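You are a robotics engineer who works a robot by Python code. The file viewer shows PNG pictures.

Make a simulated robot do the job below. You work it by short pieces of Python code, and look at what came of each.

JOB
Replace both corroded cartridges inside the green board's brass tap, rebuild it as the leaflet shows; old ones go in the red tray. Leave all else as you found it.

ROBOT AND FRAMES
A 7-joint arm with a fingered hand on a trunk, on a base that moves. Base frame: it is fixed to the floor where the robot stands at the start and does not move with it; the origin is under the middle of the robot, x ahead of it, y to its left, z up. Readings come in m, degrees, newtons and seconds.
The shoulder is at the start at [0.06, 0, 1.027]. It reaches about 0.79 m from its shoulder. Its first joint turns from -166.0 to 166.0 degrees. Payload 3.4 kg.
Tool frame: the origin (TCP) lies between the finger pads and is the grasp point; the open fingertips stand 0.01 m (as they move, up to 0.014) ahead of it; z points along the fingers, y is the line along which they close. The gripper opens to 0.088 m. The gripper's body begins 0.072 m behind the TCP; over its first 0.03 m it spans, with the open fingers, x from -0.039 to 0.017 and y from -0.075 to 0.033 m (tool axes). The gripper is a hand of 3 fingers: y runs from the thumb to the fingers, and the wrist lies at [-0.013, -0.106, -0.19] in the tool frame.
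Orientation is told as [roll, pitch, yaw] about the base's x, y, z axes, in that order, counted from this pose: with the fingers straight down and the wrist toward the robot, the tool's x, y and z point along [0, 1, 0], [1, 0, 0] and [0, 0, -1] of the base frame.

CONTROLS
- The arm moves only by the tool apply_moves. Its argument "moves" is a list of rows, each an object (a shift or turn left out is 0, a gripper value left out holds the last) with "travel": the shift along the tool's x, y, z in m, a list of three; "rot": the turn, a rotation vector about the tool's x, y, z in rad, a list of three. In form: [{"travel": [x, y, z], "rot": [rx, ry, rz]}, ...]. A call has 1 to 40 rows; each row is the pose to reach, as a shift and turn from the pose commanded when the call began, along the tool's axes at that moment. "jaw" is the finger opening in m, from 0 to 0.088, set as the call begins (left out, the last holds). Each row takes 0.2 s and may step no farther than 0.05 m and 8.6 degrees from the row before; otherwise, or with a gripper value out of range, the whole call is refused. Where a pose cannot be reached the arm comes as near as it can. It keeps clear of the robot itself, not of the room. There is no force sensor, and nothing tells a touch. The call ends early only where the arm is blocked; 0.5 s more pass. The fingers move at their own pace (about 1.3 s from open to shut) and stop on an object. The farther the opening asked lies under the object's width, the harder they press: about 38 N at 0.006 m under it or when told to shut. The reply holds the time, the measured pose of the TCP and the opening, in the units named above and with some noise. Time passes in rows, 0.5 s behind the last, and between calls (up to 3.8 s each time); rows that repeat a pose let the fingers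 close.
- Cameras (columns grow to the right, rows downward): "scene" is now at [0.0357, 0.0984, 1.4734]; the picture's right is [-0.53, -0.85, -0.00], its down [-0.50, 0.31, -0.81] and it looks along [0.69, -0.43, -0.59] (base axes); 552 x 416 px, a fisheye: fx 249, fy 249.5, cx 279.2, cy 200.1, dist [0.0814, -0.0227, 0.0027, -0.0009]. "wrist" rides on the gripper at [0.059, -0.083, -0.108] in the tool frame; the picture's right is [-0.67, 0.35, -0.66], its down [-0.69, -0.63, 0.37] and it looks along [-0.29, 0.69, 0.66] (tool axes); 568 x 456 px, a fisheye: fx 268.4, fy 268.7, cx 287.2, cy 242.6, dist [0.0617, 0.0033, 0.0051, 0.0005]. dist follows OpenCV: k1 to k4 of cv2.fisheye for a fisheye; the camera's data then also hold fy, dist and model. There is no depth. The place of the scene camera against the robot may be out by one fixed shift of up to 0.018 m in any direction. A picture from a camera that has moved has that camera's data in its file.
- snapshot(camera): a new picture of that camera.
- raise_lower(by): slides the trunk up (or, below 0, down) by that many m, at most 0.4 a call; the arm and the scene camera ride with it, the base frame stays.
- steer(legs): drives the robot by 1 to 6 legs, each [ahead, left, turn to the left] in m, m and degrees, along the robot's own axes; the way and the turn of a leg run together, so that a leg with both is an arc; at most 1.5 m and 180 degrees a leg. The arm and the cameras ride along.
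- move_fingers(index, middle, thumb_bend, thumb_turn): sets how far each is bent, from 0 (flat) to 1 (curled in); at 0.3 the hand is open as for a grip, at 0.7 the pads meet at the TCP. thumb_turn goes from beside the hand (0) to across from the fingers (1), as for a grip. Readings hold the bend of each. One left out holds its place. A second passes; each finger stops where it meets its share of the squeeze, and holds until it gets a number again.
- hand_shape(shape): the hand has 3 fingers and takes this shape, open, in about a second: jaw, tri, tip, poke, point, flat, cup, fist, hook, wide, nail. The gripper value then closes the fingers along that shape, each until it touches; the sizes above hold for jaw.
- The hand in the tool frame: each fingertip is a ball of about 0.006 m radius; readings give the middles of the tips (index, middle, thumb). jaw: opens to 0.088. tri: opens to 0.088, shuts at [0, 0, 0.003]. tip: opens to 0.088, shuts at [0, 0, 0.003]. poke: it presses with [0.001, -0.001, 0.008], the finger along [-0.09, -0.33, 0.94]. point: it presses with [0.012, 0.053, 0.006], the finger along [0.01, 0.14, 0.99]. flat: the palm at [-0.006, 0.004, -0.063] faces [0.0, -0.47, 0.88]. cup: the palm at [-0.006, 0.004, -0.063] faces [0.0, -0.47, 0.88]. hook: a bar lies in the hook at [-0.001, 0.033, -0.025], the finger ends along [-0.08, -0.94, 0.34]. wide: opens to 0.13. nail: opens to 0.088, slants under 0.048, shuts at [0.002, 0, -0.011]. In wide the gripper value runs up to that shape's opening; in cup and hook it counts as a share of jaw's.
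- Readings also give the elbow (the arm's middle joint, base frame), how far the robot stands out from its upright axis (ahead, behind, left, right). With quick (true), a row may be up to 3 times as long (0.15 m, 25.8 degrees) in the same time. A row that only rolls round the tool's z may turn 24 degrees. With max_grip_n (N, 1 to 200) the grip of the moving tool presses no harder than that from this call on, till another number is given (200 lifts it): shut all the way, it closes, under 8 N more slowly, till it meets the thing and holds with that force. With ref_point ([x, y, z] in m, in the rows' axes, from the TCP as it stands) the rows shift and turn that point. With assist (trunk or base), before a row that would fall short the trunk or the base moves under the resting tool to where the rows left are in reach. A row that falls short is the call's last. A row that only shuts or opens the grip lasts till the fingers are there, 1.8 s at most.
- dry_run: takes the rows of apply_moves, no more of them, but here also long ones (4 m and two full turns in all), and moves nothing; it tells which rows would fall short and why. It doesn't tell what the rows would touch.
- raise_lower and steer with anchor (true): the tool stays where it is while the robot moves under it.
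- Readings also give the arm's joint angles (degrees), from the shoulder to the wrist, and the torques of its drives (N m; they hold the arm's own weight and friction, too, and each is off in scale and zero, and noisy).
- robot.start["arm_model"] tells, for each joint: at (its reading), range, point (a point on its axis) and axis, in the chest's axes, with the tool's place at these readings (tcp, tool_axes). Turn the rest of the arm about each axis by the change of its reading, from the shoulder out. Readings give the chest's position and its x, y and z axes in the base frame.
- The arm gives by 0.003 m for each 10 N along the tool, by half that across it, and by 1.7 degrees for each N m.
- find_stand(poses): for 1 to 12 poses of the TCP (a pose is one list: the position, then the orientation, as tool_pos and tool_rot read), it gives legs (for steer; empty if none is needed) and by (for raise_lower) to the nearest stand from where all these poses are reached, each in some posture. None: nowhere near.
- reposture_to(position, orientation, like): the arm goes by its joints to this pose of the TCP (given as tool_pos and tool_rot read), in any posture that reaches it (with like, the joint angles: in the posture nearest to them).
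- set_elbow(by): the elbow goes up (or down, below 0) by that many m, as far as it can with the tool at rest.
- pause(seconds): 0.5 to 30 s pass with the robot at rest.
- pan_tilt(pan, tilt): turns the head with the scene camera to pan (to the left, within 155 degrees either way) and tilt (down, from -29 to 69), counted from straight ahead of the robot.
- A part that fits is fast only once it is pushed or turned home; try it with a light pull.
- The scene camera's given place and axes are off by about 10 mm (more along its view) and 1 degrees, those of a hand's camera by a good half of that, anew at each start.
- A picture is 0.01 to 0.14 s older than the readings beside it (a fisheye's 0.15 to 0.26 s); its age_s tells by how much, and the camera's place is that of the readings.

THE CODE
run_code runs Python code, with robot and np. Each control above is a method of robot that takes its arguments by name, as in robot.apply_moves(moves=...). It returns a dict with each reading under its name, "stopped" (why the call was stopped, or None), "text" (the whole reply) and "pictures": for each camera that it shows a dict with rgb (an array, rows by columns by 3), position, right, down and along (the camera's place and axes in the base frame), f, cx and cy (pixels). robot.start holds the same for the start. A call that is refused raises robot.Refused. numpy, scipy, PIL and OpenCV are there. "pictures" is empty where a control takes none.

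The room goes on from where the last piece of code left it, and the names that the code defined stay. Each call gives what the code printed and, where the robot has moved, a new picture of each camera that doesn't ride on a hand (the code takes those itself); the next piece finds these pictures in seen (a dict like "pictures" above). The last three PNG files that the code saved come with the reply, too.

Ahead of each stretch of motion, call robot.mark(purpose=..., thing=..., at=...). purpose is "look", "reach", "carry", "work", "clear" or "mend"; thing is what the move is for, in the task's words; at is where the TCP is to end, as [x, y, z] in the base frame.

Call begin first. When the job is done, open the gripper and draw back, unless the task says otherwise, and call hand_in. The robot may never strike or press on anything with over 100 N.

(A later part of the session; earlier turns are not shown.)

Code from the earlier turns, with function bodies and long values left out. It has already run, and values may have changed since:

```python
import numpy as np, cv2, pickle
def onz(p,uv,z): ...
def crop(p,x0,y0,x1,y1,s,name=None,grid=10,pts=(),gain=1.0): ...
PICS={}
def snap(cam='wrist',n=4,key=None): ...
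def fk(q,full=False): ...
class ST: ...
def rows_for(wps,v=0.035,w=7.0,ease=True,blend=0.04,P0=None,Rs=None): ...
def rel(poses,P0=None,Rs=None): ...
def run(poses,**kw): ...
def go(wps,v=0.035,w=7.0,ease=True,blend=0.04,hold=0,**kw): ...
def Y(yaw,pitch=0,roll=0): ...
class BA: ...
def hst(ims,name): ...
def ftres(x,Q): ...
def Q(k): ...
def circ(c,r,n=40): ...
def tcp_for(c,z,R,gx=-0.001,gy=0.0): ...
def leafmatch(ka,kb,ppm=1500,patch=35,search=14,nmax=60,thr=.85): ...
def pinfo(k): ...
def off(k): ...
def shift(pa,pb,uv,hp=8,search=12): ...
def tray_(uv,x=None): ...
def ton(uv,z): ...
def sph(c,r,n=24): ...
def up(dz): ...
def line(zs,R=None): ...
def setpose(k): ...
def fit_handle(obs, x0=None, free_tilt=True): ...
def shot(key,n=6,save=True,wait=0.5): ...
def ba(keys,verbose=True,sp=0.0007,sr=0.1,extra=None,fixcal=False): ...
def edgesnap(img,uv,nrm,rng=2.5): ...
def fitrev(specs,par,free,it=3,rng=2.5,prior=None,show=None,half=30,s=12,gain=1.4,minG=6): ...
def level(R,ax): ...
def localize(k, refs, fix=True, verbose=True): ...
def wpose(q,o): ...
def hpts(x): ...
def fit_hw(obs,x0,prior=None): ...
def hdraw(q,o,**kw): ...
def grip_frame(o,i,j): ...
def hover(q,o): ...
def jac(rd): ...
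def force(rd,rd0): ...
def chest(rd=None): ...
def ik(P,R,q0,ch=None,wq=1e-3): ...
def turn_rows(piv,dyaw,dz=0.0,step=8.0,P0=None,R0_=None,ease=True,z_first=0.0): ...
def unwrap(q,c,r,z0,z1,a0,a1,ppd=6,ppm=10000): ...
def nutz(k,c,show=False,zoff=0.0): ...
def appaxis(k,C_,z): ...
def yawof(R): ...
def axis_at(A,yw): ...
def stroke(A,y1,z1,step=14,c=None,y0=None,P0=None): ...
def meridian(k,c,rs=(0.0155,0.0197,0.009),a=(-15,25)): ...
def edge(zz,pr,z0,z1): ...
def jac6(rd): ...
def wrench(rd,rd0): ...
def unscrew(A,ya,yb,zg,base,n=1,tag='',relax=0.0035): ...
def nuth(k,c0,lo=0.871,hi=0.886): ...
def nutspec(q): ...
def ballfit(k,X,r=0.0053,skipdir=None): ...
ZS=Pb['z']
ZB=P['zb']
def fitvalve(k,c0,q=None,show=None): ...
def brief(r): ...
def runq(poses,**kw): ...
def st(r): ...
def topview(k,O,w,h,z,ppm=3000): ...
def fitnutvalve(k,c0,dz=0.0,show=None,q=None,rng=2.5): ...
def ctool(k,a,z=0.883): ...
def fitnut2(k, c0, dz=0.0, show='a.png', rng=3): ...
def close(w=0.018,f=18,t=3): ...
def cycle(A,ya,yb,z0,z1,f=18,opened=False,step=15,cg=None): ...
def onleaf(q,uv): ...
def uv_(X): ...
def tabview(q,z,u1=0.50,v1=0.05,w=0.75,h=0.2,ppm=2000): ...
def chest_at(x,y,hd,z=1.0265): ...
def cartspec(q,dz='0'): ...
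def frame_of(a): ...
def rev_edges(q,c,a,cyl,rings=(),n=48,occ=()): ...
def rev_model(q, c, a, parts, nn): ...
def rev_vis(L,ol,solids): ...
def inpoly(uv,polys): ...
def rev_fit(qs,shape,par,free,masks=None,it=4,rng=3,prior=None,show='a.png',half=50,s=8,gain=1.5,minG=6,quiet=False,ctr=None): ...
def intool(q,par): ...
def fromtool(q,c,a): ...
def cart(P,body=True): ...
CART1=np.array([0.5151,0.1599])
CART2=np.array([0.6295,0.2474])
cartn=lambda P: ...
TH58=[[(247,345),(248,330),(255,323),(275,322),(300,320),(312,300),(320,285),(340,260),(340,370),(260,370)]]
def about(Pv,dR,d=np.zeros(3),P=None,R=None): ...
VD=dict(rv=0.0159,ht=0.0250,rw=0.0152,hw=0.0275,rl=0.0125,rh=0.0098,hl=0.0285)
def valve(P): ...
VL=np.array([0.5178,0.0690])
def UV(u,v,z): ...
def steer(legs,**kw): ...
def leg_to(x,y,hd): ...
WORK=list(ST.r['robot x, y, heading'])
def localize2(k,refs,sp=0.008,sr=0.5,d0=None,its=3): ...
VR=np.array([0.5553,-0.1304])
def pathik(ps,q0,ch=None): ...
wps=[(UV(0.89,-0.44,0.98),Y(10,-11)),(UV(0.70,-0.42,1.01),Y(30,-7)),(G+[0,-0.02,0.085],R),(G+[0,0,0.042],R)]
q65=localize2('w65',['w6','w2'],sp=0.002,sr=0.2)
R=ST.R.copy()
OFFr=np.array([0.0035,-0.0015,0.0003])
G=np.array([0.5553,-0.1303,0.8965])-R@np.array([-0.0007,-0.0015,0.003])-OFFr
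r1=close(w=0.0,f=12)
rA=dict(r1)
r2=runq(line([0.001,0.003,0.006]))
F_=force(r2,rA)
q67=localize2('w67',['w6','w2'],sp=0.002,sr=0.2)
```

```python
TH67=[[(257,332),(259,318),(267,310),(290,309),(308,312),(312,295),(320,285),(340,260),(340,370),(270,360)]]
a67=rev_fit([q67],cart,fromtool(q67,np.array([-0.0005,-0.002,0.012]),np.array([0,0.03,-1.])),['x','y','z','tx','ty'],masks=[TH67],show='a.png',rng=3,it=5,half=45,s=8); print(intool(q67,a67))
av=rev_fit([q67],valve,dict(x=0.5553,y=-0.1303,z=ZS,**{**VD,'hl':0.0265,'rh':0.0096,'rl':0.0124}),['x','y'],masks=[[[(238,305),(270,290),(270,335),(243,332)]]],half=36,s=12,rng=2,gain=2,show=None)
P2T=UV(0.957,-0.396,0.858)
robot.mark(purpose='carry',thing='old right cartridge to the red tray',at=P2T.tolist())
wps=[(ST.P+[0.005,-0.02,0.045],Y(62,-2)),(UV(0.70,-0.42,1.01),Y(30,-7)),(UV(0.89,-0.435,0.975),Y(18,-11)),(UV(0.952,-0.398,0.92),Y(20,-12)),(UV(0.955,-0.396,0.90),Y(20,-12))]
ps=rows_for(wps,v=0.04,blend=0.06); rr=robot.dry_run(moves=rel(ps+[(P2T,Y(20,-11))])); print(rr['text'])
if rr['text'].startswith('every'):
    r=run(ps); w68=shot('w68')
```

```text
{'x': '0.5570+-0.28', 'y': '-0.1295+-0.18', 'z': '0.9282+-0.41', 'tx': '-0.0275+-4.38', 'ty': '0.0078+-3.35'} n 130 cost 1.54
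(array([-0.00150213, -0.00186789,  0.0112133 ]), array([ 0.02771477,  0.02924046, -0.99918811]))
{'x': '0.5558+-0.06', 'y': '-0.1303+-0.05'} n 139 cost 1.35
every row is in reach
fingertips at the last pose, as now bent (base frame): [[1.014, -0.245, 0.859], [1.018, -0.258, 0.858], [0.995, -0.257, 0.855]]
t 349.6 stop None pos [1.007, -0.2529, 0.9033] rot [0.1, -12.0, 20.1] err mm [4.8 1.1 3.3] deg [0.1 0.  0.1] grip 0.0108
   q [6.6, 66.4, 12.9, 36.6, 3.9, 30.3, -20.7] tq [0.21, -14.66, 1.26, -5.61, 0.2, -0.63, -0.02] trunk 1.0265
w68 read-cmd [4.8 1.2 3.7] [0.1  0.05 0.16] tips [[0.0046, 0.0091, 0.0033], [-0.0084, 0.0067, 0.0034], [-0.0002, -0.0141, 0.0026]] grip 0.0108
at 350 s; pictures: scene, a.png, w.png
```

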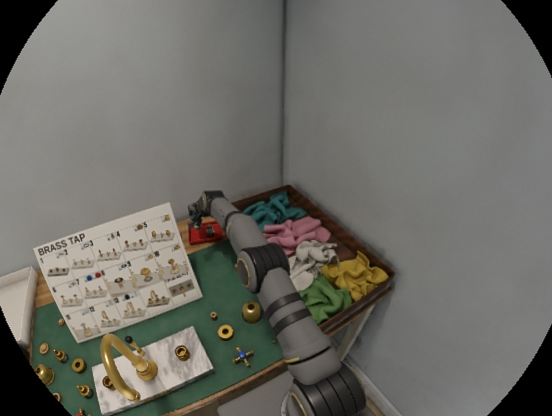

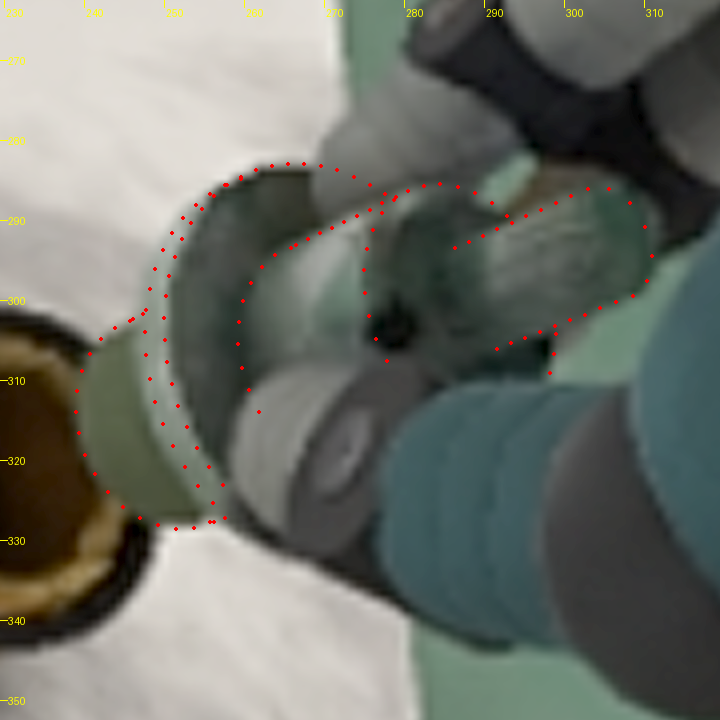

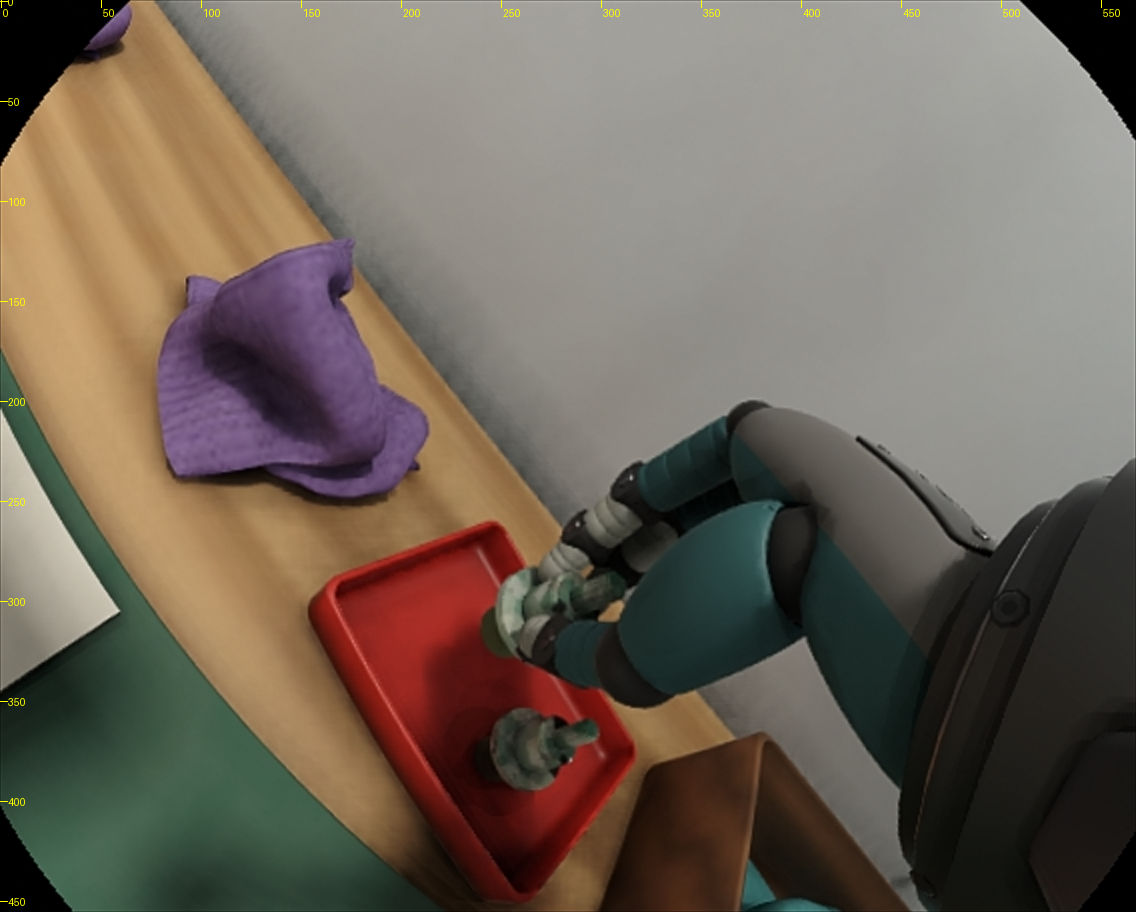

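```python
Rt=Y(20,-10); Pd=ST.P.copy(); Pd[2]=0.8560; Pd[:2]+=[0.002,0.001]
rr=robot.dry_run(moves=rel([(Pd,Rt)])); print(rr['text'][:200])
r=go([(Pd+[0,0,0.006],Rt),(Pd,Rt)],v=0.015,blend=0); print(r['fingertips'])
robot.mark(purpose='clear',thing='old right cartridge',at=up(0.05).tolist())
r=runq([(ST.P,ST.R)],jaw=0.038); print(st(r))
r=go([(ST.P+[-0.003,-0.001,0.048],Y(20,-12))],v=0.025)
w69=shot('w69')
```

```text
every row is in reach
fingertips at the last pose, as now bent (base frame): [[1.014, -0.244, 0.857], [1.018, -0.258, 0.856], [0.995, -0.257, 0.853]]
t 351.5 stop None pos [1.0103, -0.2528, 0.859] rot [-0.2, -10.1, 20.2] err mm [6.1 0.2 3. ] deg [-0.2 -0.2  0.2] grip 0.0108
   q [5.1, 75.0, 12.1, 28.0, 3.4, 32.0, -20.9] tq [-0.25, -13.22, 1.14, -5.23, 0.18, -0.32, -0.02] trunk 1.0265
[[0.0046, 0.0091, 0.0033], [-0.0084, 0.0067, 0.0034], [-0.0002, -0.0141, 0.0026]]
t 353.6 err [ 4.3 -0.1  1.5] yaw 20.2 grip 0.0382 q [5, 74, 12, 30, 3, 31, -21]
t 354.9 stop None pos [1.0043, -0.2539, 0.9053] rot [-0.1, -12.1, 20.1] err mm [3.1 0.1 1.3] deg [-0.1 -0.1  0.1] grip 0.0382
   q [6.9, 64.6, 12.9, 39.5, 4.0, 28.9, -20.9] tq [0.19, -14.13, 1.28, -5.88, 0.14, -0.43, -0.01] trunk 1.0265
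w69 read-cmd [ 3.8 -0.2  1.9] [-0.09 -0.15  0.11] tips [[0.0046, 0.0248, 0.0046], [-0.0104, 0.0243, 0.0032], [-0.0006, -0.0255, 0.0024]] grip 0.0382
at 355 s; pictures: scene, w.png
```

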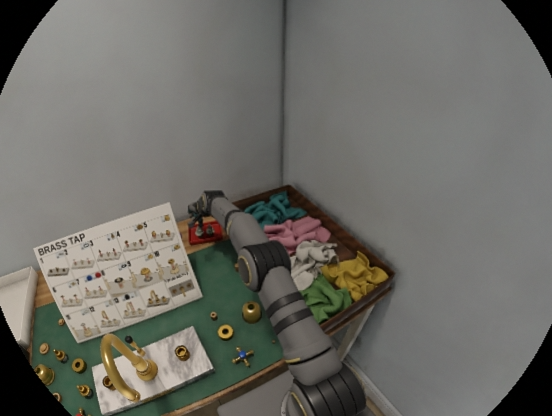

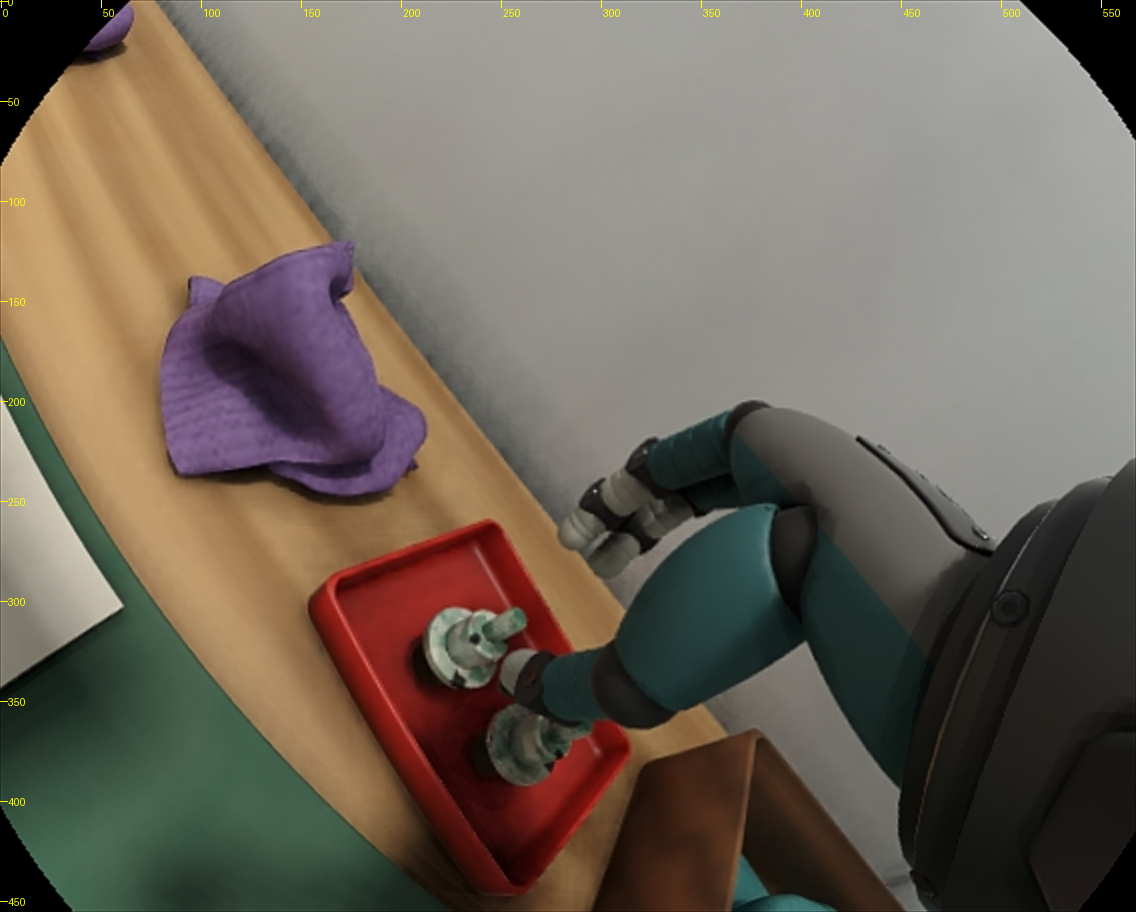

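```python
q=Q('w60'); print([np.round(onz(q,uv,ZS),4) for uv in ((159.5,239.5),(126,416),(378,411))])
Gc=np.array([*CART1,0.864])
robot.mark(purpose='reach',thing='new cartridge for the left valve',at=Gc.tolist())
wps=[(UV(0.90,-0.425,0.985),Y(15,-11)),(UV(0.70,-0.41,1.10),Y(8,-7)),(np.array([0.645,-0.14,1.155]),Y(2,-3))]
ps=rows_for(wps,v=0.04,blend=0.08); rr=robot.dry_run(moves=rel(ps)); print(rr['text'][:200])
r=run(ps)
lg=leg_to(WORK[0],WORK[1],ST.r['robot x, y, heading'][2]); print(lg)
r=steer([lg])
w70=shot('w70'); q70=localize2('w70',['w2','w38','w42'])
```

```text
[array([0.5749, 0.1328, 0.8566]), array([0.4462, 0.1107, 0.8566]), array([ 0.4978, -0.1895,  0.8566])]
every row is in reach
fingertips at the last pose, as now bent (base frame): [[0.672, -0.134, 1.154], [0.673, -0.149, 1.155], [0.622, -0.141, 1.153]]
t 359.6 stop None pos [0.6473, -0.1402, 1.1568] rot [-0.1, -3.2, 2.2] err mm [ 2.3 -0.2  1.8] deg [-0.1 -0.2  0.2] grip 0.0385
   q [3.5, -10.1, 34.7, 94.8, -20.4, 62.3, 43.2] tq [0.26, -2.93, -0.45, -5.68, -0.32, -0.39, 0.01] trunk 1.0252
[-0.08567731463601344, 0.29796640373834354, 0.0]
t 362.0 stop None pos [0.5211, 0.142, 1.156] rot [0.0, -3.2, 2.3] err mm [5.4 0.8 1. ] deg [ 0.  -0.2 -0. ] grip 0.0385
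   q [3.5, -10.0, 34.7, 94.8, -20.5, 62.2, 43.2] tq [0.11, -3.26, -0.53, -5.48, -0.24, -0.35, -0.02] trunk 1.0263
base [ 0.2569 -0.3822  8.2   ] -> [ 0.1289 -0.103   8.5   ] stands out [0.474, 0.259, 0.279, 0.273]
w70 read-cmd [5.7 0.8 1.2] [ 0.06 -0.22 -0.06] tips [[0.0046, 0.0248, 0.0046], [-0.0104, 0.0243, 0.0032], [-0.0006, -0.0255, 0.0024]] grip 0.0385
w70 n [32, 32, 32] d [ 0.3 -0.3  0. ] [-0.02  0.01 -0.04] off [6.  0.5 1.2] rms 0.06
at 363 s; pictures: scene, w.png
```

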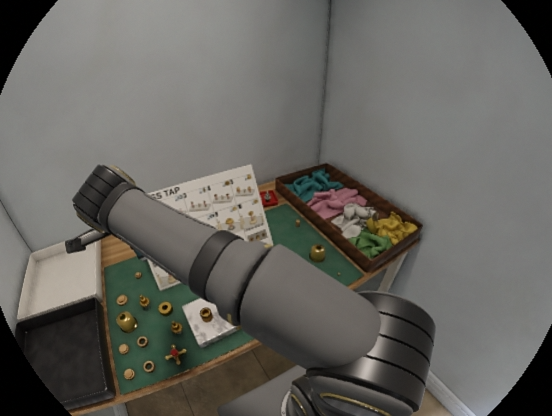

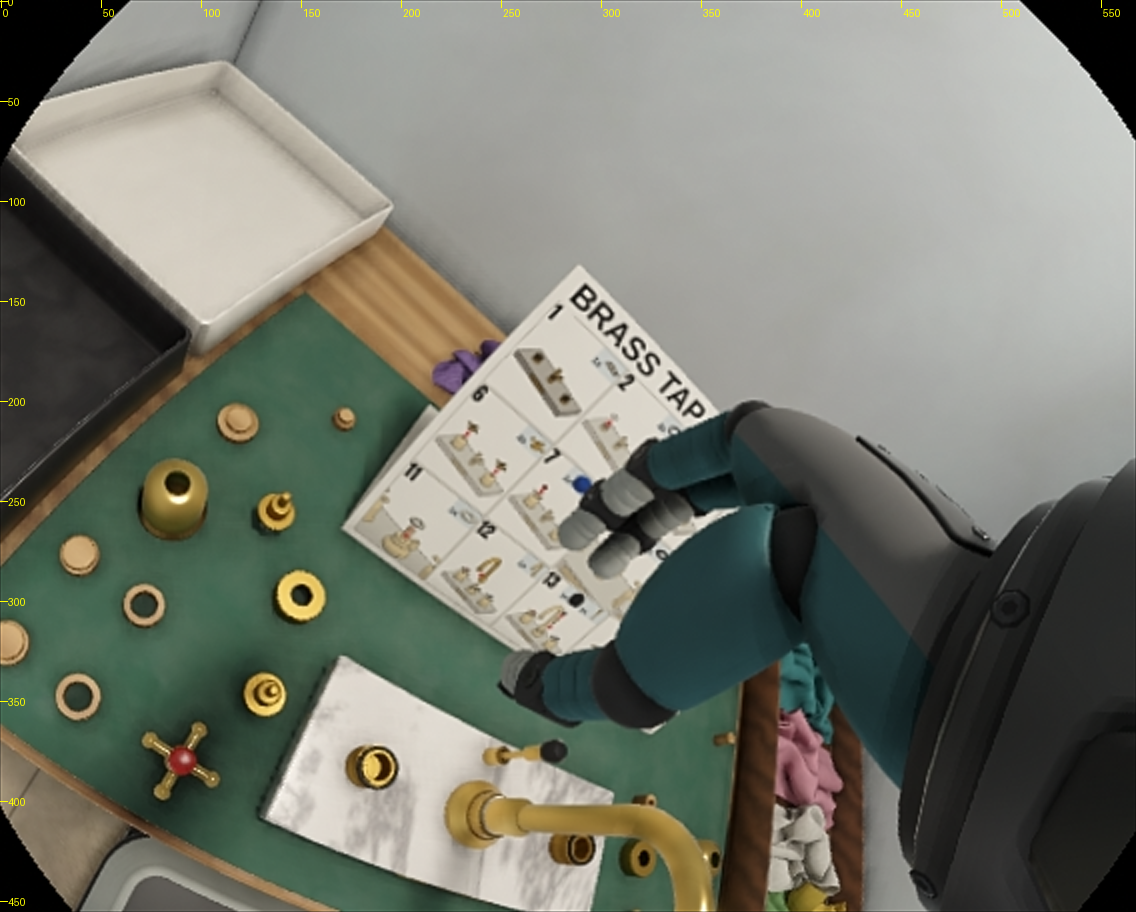

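```python
ST.P=ST.P+np.array([0.005,0.0005,0.0005])
R=Y(-12,-2)
G=np.array([*CART1,ZB+0.0227+0.0085])-R@np.array([-0.001,-0.0015,0.003])
wps=[(G+[0,0,0.12],R),(G+[0,0,0.045],R)]
ps=rows_for(wps,v=0.04); rr=robot.dry_run(moves=rel(ps+[(G,R)])); print(rr['text'][:200])
r=run(ps)
w71=shot('w71'); q71=localize2('w71',['w42','w38'],sp=0.002,sr=0.2)
a71=rev_fit([q71],cart,dict(x=CART1[0],y=CART1[1],z=ZB+0.0227),['x','y'],masks=[TH58],show='a.png',half=40,s=9)
```

```text
every row is in reach
fingertips at the last pose, as now bent (base frame): [[0.543, 0.162, 0.862], [0.54, 0.147, 0.862], [0.492, 0.167, 0.862]]
t 364.6 stop None pos [0.5166, 0.1608, 0.9083] rot [0.0, -2.2, -11.9] err mm [-0.1  0.2 -0.4] deg [-0.  -0.2  0.1] grip 0.0385
   q [-3.1, 15.2, 42.4, 120.2, -65.6, 50.2, 108.9] tq [-0.1, -5.78, 1.01, -4.24, -0.43, 0.03, 0.05] trunk 1.0263
w71 read-cmd [ 0.1  0.1 -0.2] [-0.03 -0.24  0.12] tips [[0.0046, 0.0248, 0.0046], [-0.0104, 0.0243, 0.0032], [-0.0006, -0.0255, 0.0024]] grip 0.0385
w71 n [57, 52] d [ 1.7  0.3 -0.4] [-0.01  0.04 -0.02] off [ 1.8  0.4 -0.6] rms 0.08
{'x': '0.5122+-0.24', 'y': '0.1603+-0.18'} n 16 cost 0.63
at 365 s; pictures: scene, w.png, a.png
```

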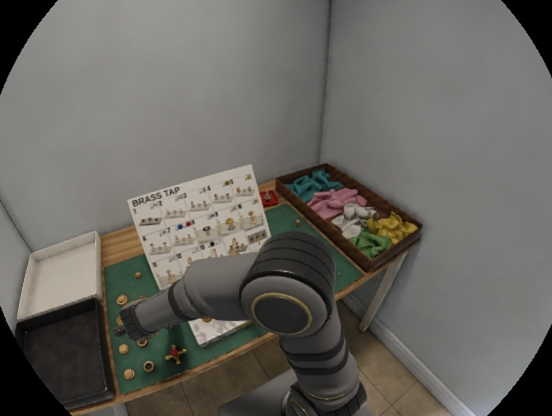

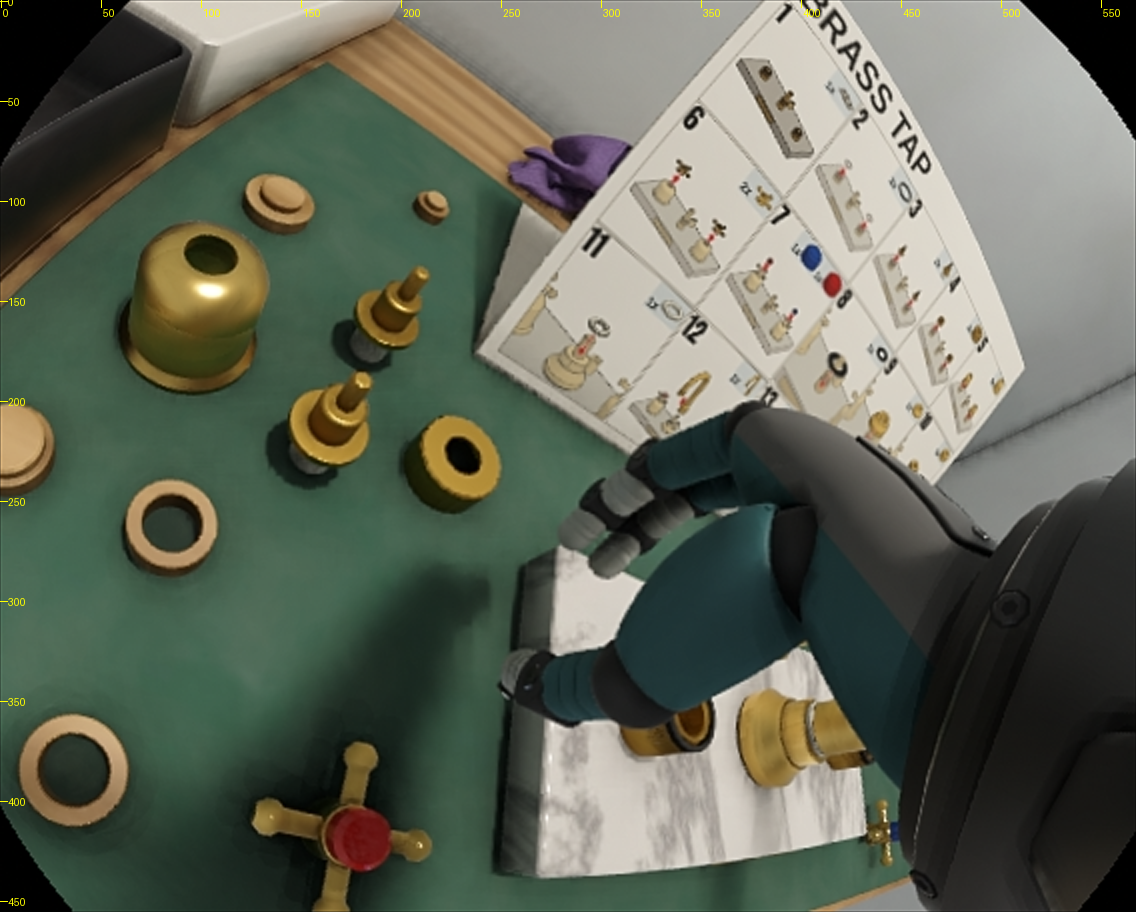

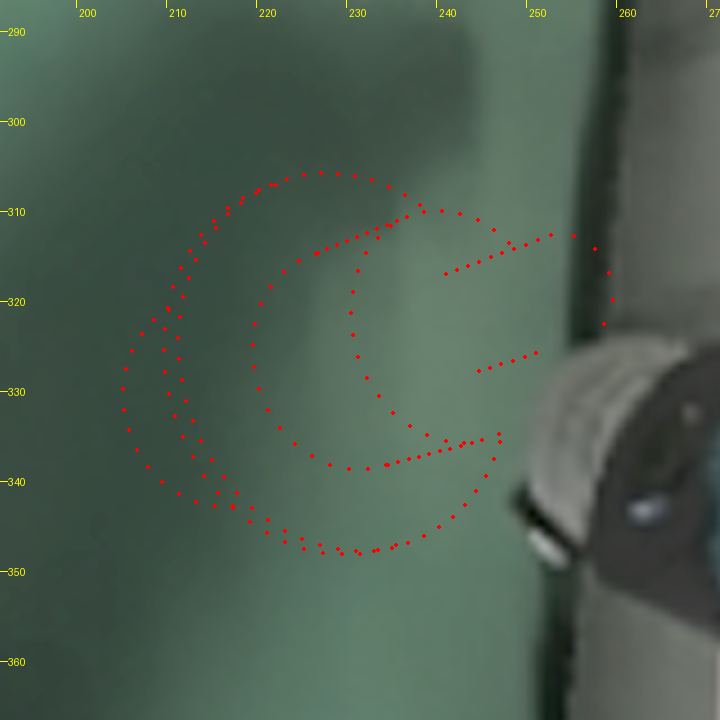

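```python
X=onz(q71,(164.5,213),ZB+0.0227); print(X)
a71=rev_fit([q71],cart,dict(x=X[0],y=X[1],z=ZB+0.0227),['x','y'],show='a.png',half=36,s=9,rng=4)
b71=rev_fit([q71],cart,dict(x=CART2[0],y=CART2[1],z=ZB+0.0227),['x','y'],show=None,half=36,s=9)
b70=rev_fit([Q('w70')],cart,dict(x=CART1[0],y=CART1[1],z=ZB+0.0227),['x','y'],show=None,half=36,s=9)
for k,uvs in (('w70',dict(nut=(150.5,297.5),cap=(91,381),bell=(88.5,241.5))),('w71',dict(nut=(231.5,228),cap=(181,420),bell=(105.5,127.5)))):
    print(k,{n:np.round(onz(Q(k),uv,dict(nut=0.848,cap=0.861,bell=0.8755)[n]),4)[:2] for n,uv in uvs.items()})
print(r['text'])
crop(seen['scene'],90,240,270,400,6,'b.png',grid=20,gain=1.5)
```

```text
[0.56314608 0.2400337  0.85218372]
{'x': '0.5639+-0.05', 'y': '0.2402+-0.03'} n 181 cost 1.36
{'x': '0.6299+-0.07', 'y': '0.2475+-0.03'} n 191 cost 1.16
{'x': '0.5154+-0.07', 'y': '0.1597+-0.06'} n 182 cost 0.67
w70 {'nut': array([0.5938, 0.1859]), 'cap': array([0.4414, 0.175 ]), 'bell': array([0.5754, 0.3083])}
w71 {'nut': array([0.5928, 0.1865]), 'cap': array([0.442, 0.177]), 'bell': array([0.5749, 0.3084])}
time_s: 364.6
tool_pos: [0.5166, 0.1608, 0.9083]
tool_rot: [0.0, -2.2, -11.9]
grip_width: 0.0385
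shape: jaw
bend: [0.53, 0.52, 0.52, 1.0]
fingertips: [[0.0046, 0.0248, 0.0046], [-0.0104, 0.0243, 0.0032], [-0.0006, -0.0255, 0.0024]]
joint angles: [-3.1, 15.2, 42.4, 120.2, -65.6, 50.2, 108.9]
joint torques: [-0.1, -5.78, 1.01, -4.24, -0.43, 0.03, 0.05]
elbow: [0.2763, -0.0516, 1.2698]
joints allow a turn about the tool's z of: [140.0, -40.0]
trunk travel left (down, up): [-0.499, 0.091]
robot x, y, heading: [0.1289, -0.1031, 8.5]
stands out: [0.47, 0.259, 0.316, 0.273]
chest position: [0.1305, -0.1011, 1.0263]
chest axes: [[0.9892, 0.1467, 0.0004], [-0.1467, 0.9892, -0.0008], [-0.0005, 0.0008, 1.0]]
head pan, tilt: [-31.8, 36.2]
at 365 s; pictures: a.png, b.png
```

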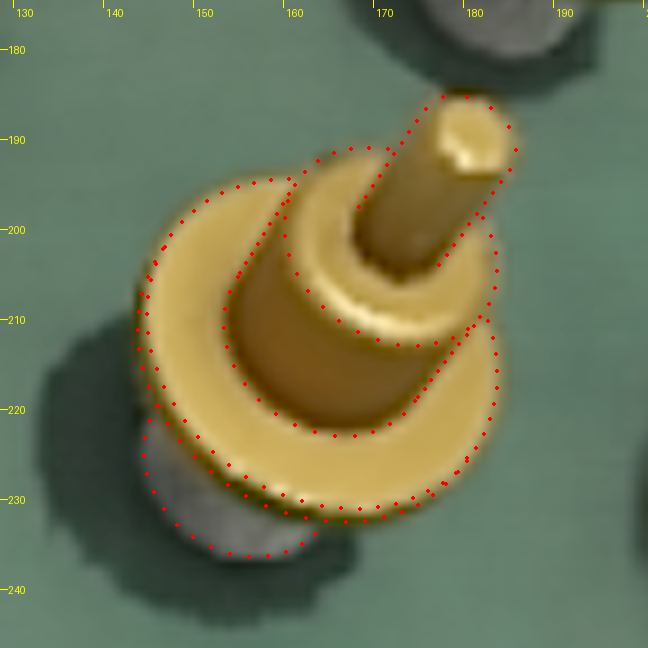

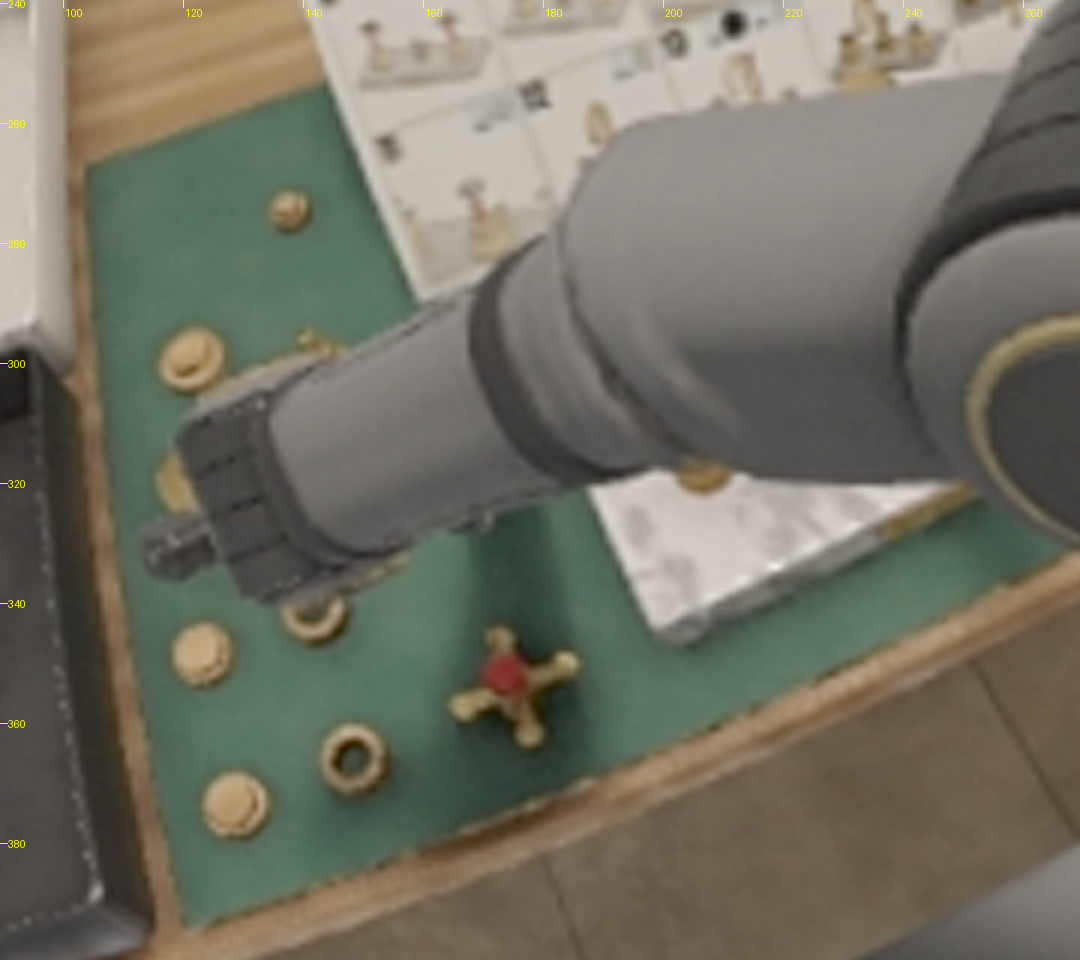

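```python
CART1=np.array([a71['x'],a71['y']]); CART2=np.array([0.6298,0.2475]); OFF=np.array([0.0015,0.0005,-0.0005])
R=Y(-10,-2)
G=np.array([*CART1,ZB+0.0227+0.0085])-R@np.array([-0.001,-0.0015,0.003])-OFF
robot.mark(purpose='reach',thing='new cartridge for the left valve',at=G.tolist())
r=go([(G+[-0.01,-0.015,0.05],R),(G+[0,0,0.036],R)],v=0.03)
w72=shot('w72'); q72=localize2('w72',['w42','w38'],sp=0.002,sr=0.2)
a72=rev_fit([q72],cart,dict(x=CART1[0],y=CART1[1],z=ZB+0.0227),['x','y'],masks=[TH58],show='a.png',half=40,s=9)
```

```text
t 367.4 stop None pos [0.5641, 0.2414, 0.9028] rot [0.2, -2.4, -10.3] err mm [0.1 1.  2.6] deg [ 0.1 -0.4 -0.3] grip 0.0385
   q [-13.6, 34.4, 38.9, 96.4, -71.0, 59.4, 104.8] tq [0.23, -9.7, 2.41, -4.39, -0.32, 0.14, -0.02] trunk 1.0263
w72 read-cmd [0.3 0.6 2.9] [ 0.16 -0.32 -0.24] tips [[0.0046, 0.0248, 0.0046], [-0.0104, 0.0243, 0.0032], [-0.0006, -0.0255, 0.0024]] grip 0.0385
w72 n [31, 25] d [ 0.7  0.  -0.3] [ 0.01  0.02 -0.02] off [1.1 0.7 2.7] rms 0.06
{'x': '0.5629+-0.04', 'y': '0.2403+-0.05'} n 164 cost 1.32
at 368 s; pictures: scene, w.png, a.png
```

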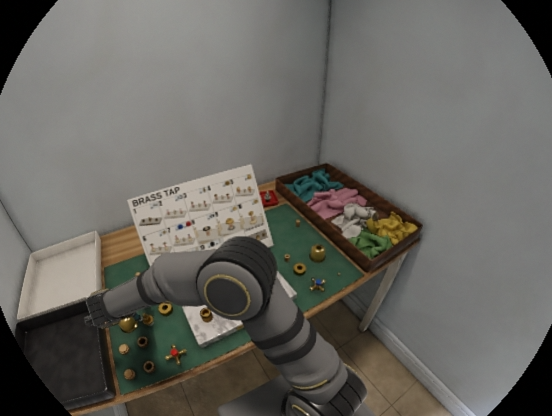

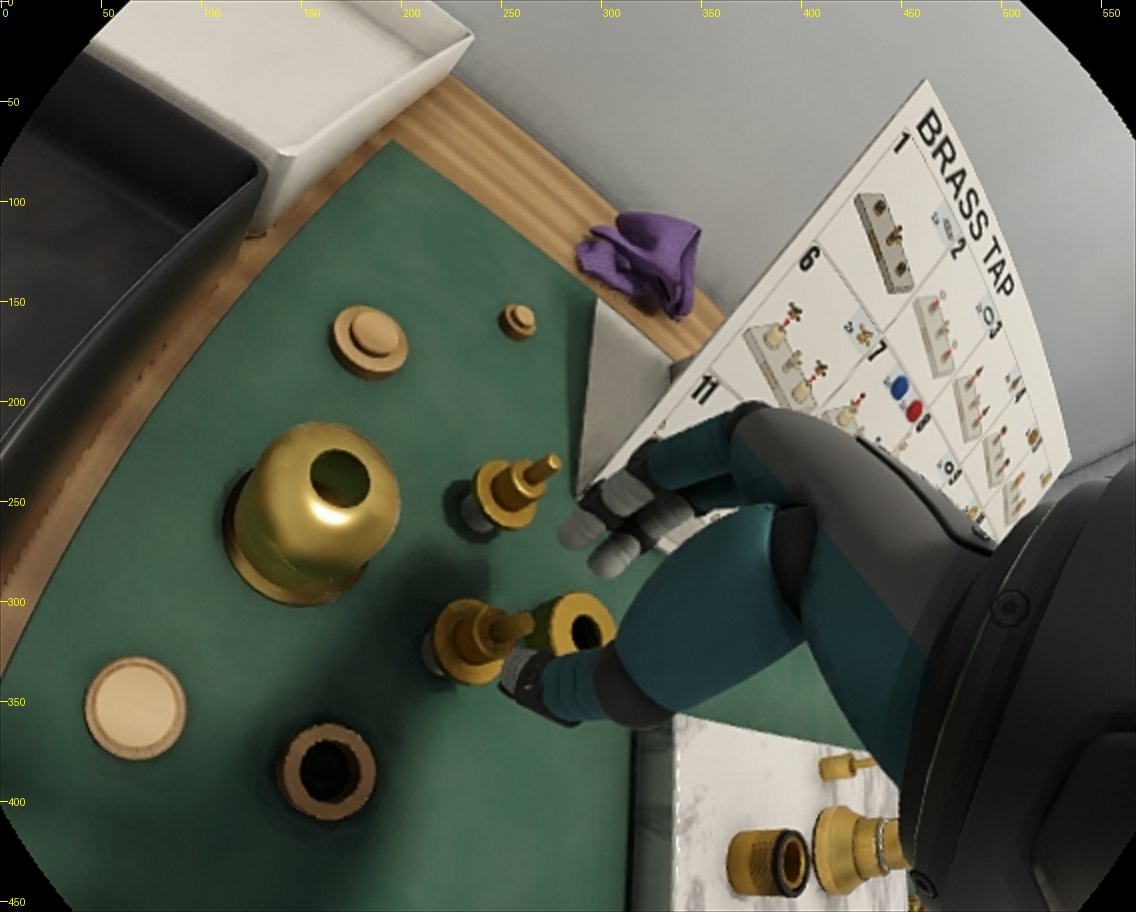

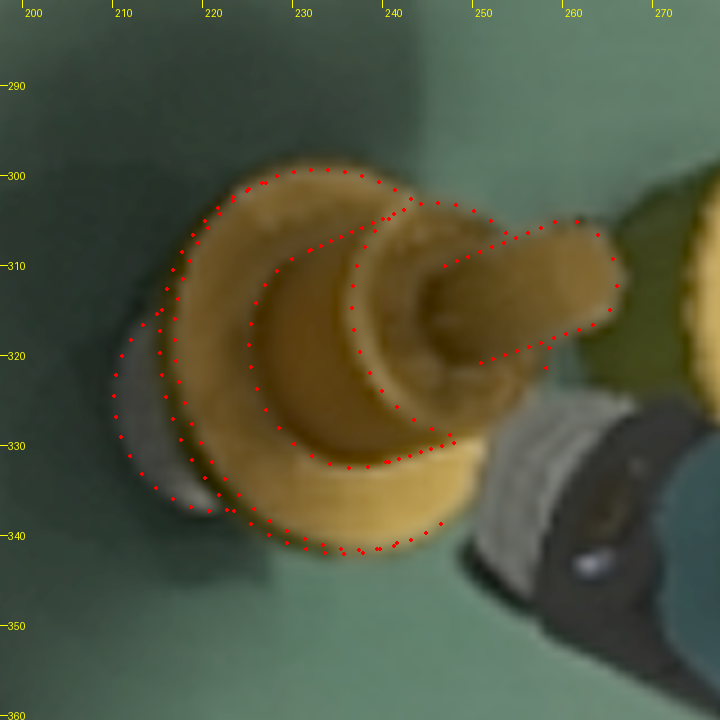

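```python
print(ST.r['elbow'])
def armpts(rd):
    c,Rc=chest(rd); P,R,pts=fk(rd['joint angles'],True); return [c+Rc@p for p in pts]
SP=[np.array([0.536,-0.031,z]) for z in np.linspace(0.9,1.03,6)]+[np.array([0.486+0.05*np.cos(t),-0.040+0.009*np.cos(t),1.03+0.05*np.sin(t)]) for t in np.linspace(0,np.pi,12)]+[np.array([0.436,-0.049,1.0])]
SP=np.array(SP)
def clear_arm(pts):
    out=[]
    for a,b in ((pts[1],pts[3]),(pts[3],pts[4]),(pts[4],pts[5]),(pts[5],pts[6])):
        L=np.linspace(a,b,20); out.append(np.linalg.norm(L[:,None]-SP[None],axis=2).min())
    return np.round(out,3)
print(np.round(armpts(ST.r),3),clear_arm(armpts(ST.r)))
OFF=np.array([0.001,0.0006,0.0018]); R=ST.R.copy()
G=np.array([0.5631,0.2403,ZB+0.0227+0.0085])-R@np.array([-0.001,-0.0015,0.003])-OFF
o=ik(G,R,ST.r['joint angles'],chest(ST.r)); print(np.round(o[0]),clear_arm(o[2]))
r=go([(G+[0,0,0.022],R),(G,R)],v=0.02); print(r['elbow'],clear_arm(armpts(r)))
w73=shot('w73'); q73=localize2('w73',['w42','w38'],sp=0.002,sr=0.2)
a73=rev_fit([q73],cart,dict(x=0.563,y=0.2403,z=ZB+0.0227),['x','y'],masks=[TH58],show='a.png',half=45,s=9); print(intool(q73,a73))
```

```text
[0.3383, -0.0087, 1.2251]
[[ 0.191 -0.093  0.873]
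 [ 0.191 -0.092  1.027]
 [ 0.232 -0.076  1.091]
 [ 0.34  -0.009  1.226]
 [ 0.389  0.08   1.2  ]
 [ 0.452  0.248  1.088]
 [ 0.495  0.24   1.034]] [0.185 0.188 0.192 0.274]
[-15.  39.  36.  98. -76.  57. 110.] [0.173 0.174 0.179 0.274]
t 369.1 stop None pos [0.565, 0.242, 0.8636] rot [0.2, -2.4, -10.3] err mm [1.4 1.6 1.7] deg [ 0.1 -0.4 -0.3] grip 0.0385
   q [-14.6, 39.1, 37.7, 97.5, -76.5, 57.9, 110.5] tq [-0.13, -9.27, 2.2, -4.03, -0.46, 0.05, 0.06] trunk 1.0263
[0.3536, -0.0003, 1.2088] [0.172 0.172 0.178 0.275]
w73 read-cmd [1.4 1.3 2.7] [ 0.16 -0.37 -0.32] tips [[0.0046, 0.0248, 0.0046], [-0.0104, 0.0243, 0.0032], [-0.0006, -0.0255, 0.0024]] grip 0.0385
w73 n [45, 39] d [ 0.2 -0.3 -0.1] [ 0.01  0.05 -0.01] off [1.7 1.  2.6] rms 0.09
{'x': '0.5635+-0.06', 'y': '0.2404+-0.06'} n 132 cost 0.93
(array([-0.00141168, -0.00212466,  0.01226124]), array([ 0.00389125,  0.03986308, -0.99919757]))
at 370 s; pictures: scene, w.png, a.png
```

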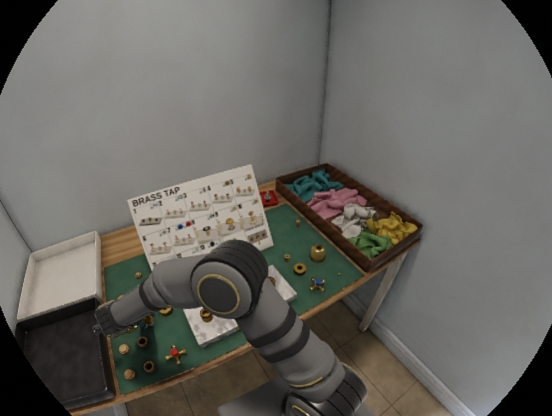

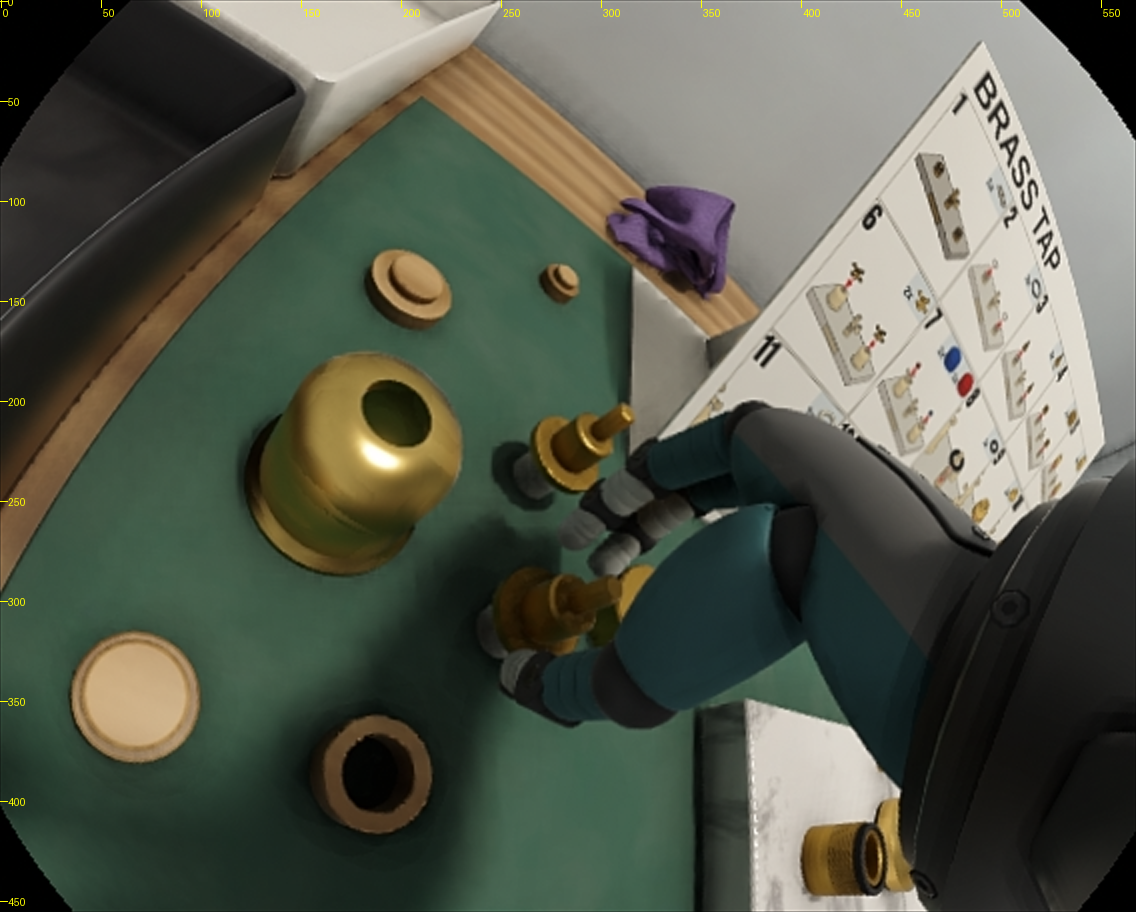

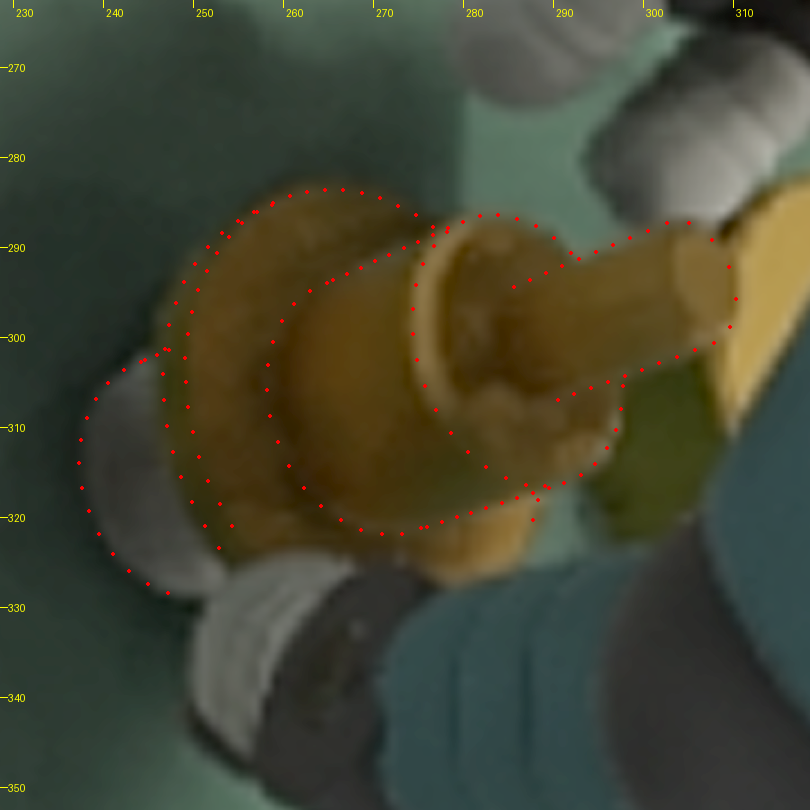

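```python
r1=close(w=0.0,f=12); print(st(r1),r1['fingertips'])
cT=np.array([-0.0014,-0.002,0.0120]); aT=np.array([0.004,0.035,-1.]); aT/=np.linalg.norm(aT)
R=Y(-14,-2)
Hh_=np.array([*VL,0.8836+0.0227+0.009])-R@cT-np.array([0.0015,0.0005,0.001])
robot.mark(purpose='carry',thing='new cartridge into the left valve',at=(Hh_+[0,0,-0.027]).tolist())
if r1['grip_width']>0.006:
    r=go([(up(0.012),ST.R)],v=0.008,ease=False)
    print(r['fingertips'])
    r=go([(up(0.06),ST.R),(Hh_+[0.003,0.02,0.018],R),(Hh_,R)],v=0.03); print(r['elbow'],clear_arm(armpts(r)))
w74=shot('w74'); q74=localize2('w74',['w42','w38'],sp=0.002,sr=0.2)
```

```text
t 371.5 err [1.4 1.5 1.7] yaw -10.3 grip 0.0094 q [-15, 39, 38, 98, -76, 58, 111] [[0.0052, 0.0082, 0.0039], [-0.0089, 0.0094, 0.0021], [-0.001, -0.0151, 0.002]]
t 372.5 stop None pos [0.5647, 0.2419, 0.8761] rot [0.2, -2.4, -10.3] err mm [1.1 1.5 2.2] deg [ 0.1 -0.4 -0.3] grip 0.0074
   q [-14.1, 37.8, 38.3, 97.3, -75.0, 58.5, 108.9] tq [0.01, -10.0, 2.48, -4.65, -0.44, 0.13, 0.01] trunk 1.0263
[[0.0071, 0.006, 0.0043], [-0.0089, 0.0094, 0.0021], [-0.001, -0.0151, 0.002]]
t 375.2 stop None pos [0.5176, 0.0701, 0.9286] rot [-0.1, -2.2, -14.0] err mm [-0.6  0.6  2.2] deg [-0.1 -0.2 -0. ] grip 0.0003
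   q [8.0, -4.3, 38.2, 133.6, -52.2, 36.1, 92.9] tq [-0.02, -3.16, -0.04, -4.95, -0.3, 0.08, 0.02] trunk 1.0263
[0.1961, -0.0706, 1.2853] [0.249 0.257 0.146 0.119]
w74 read-cmd [-0.1  0.5  2.5] [-0.15 -0.19 -0.06] tips [[0.0078, -0.0021, 0.0025], [-0.01, 0.0011, 0.0029], [-0.0002, -0.0004, -0.0007]] grip 0.0003
w74 n [60, 60] d [ 0.3 -0.2 -0.3] [ 0.02  0.05 -0.06] off [0.2 0.3 2.2] rms 0.09
at 376 s; pictures: scene, w.png
```

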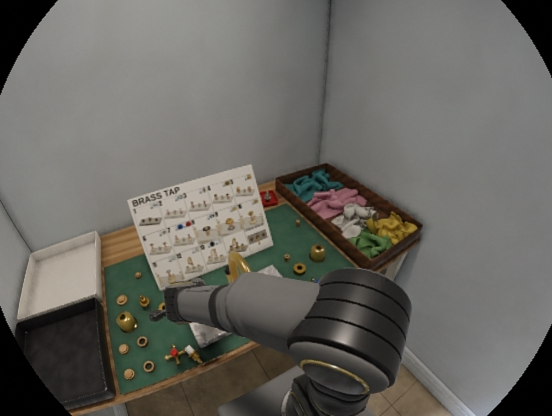

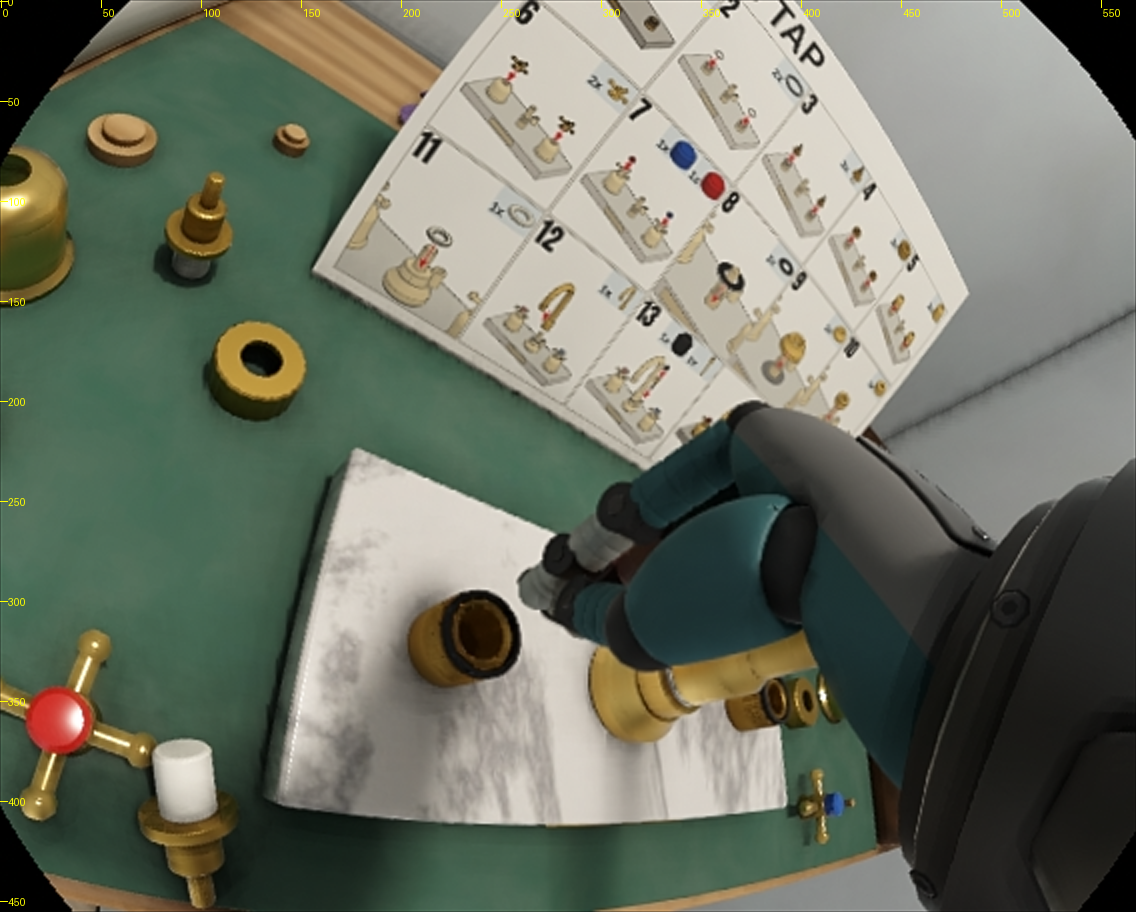

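```python
w75=shot('w75',wait=0,save=False); BA.d['w75']=BA.d['w74']; PICS['w75']['pose']=PICS['w74']['pose']
s75=snap('scene',6,'s75')
hst([crop(PICS['w74'],0,300,150,456,5,None,grid=20,gain=1.3),crop(PICS['w75'],0,300,150,456,5,None,grid=20,gain=1.3)],'a.png')
crop(s75,150,320,230,385,12,'b.png',grid=10,gain=1.4)
```

```text
w75 read-cmd [-0.1  0.5  2.5] [-0.15 -0.19 -0.06] tips [[0.0078, -0.0021, 0.0025], [-0.01, 0.0011, 0.0029], [-0.0002, -0.0004, -0.0007]] grip 0.0003
at 376 s; pictures: a.png, b.png
```

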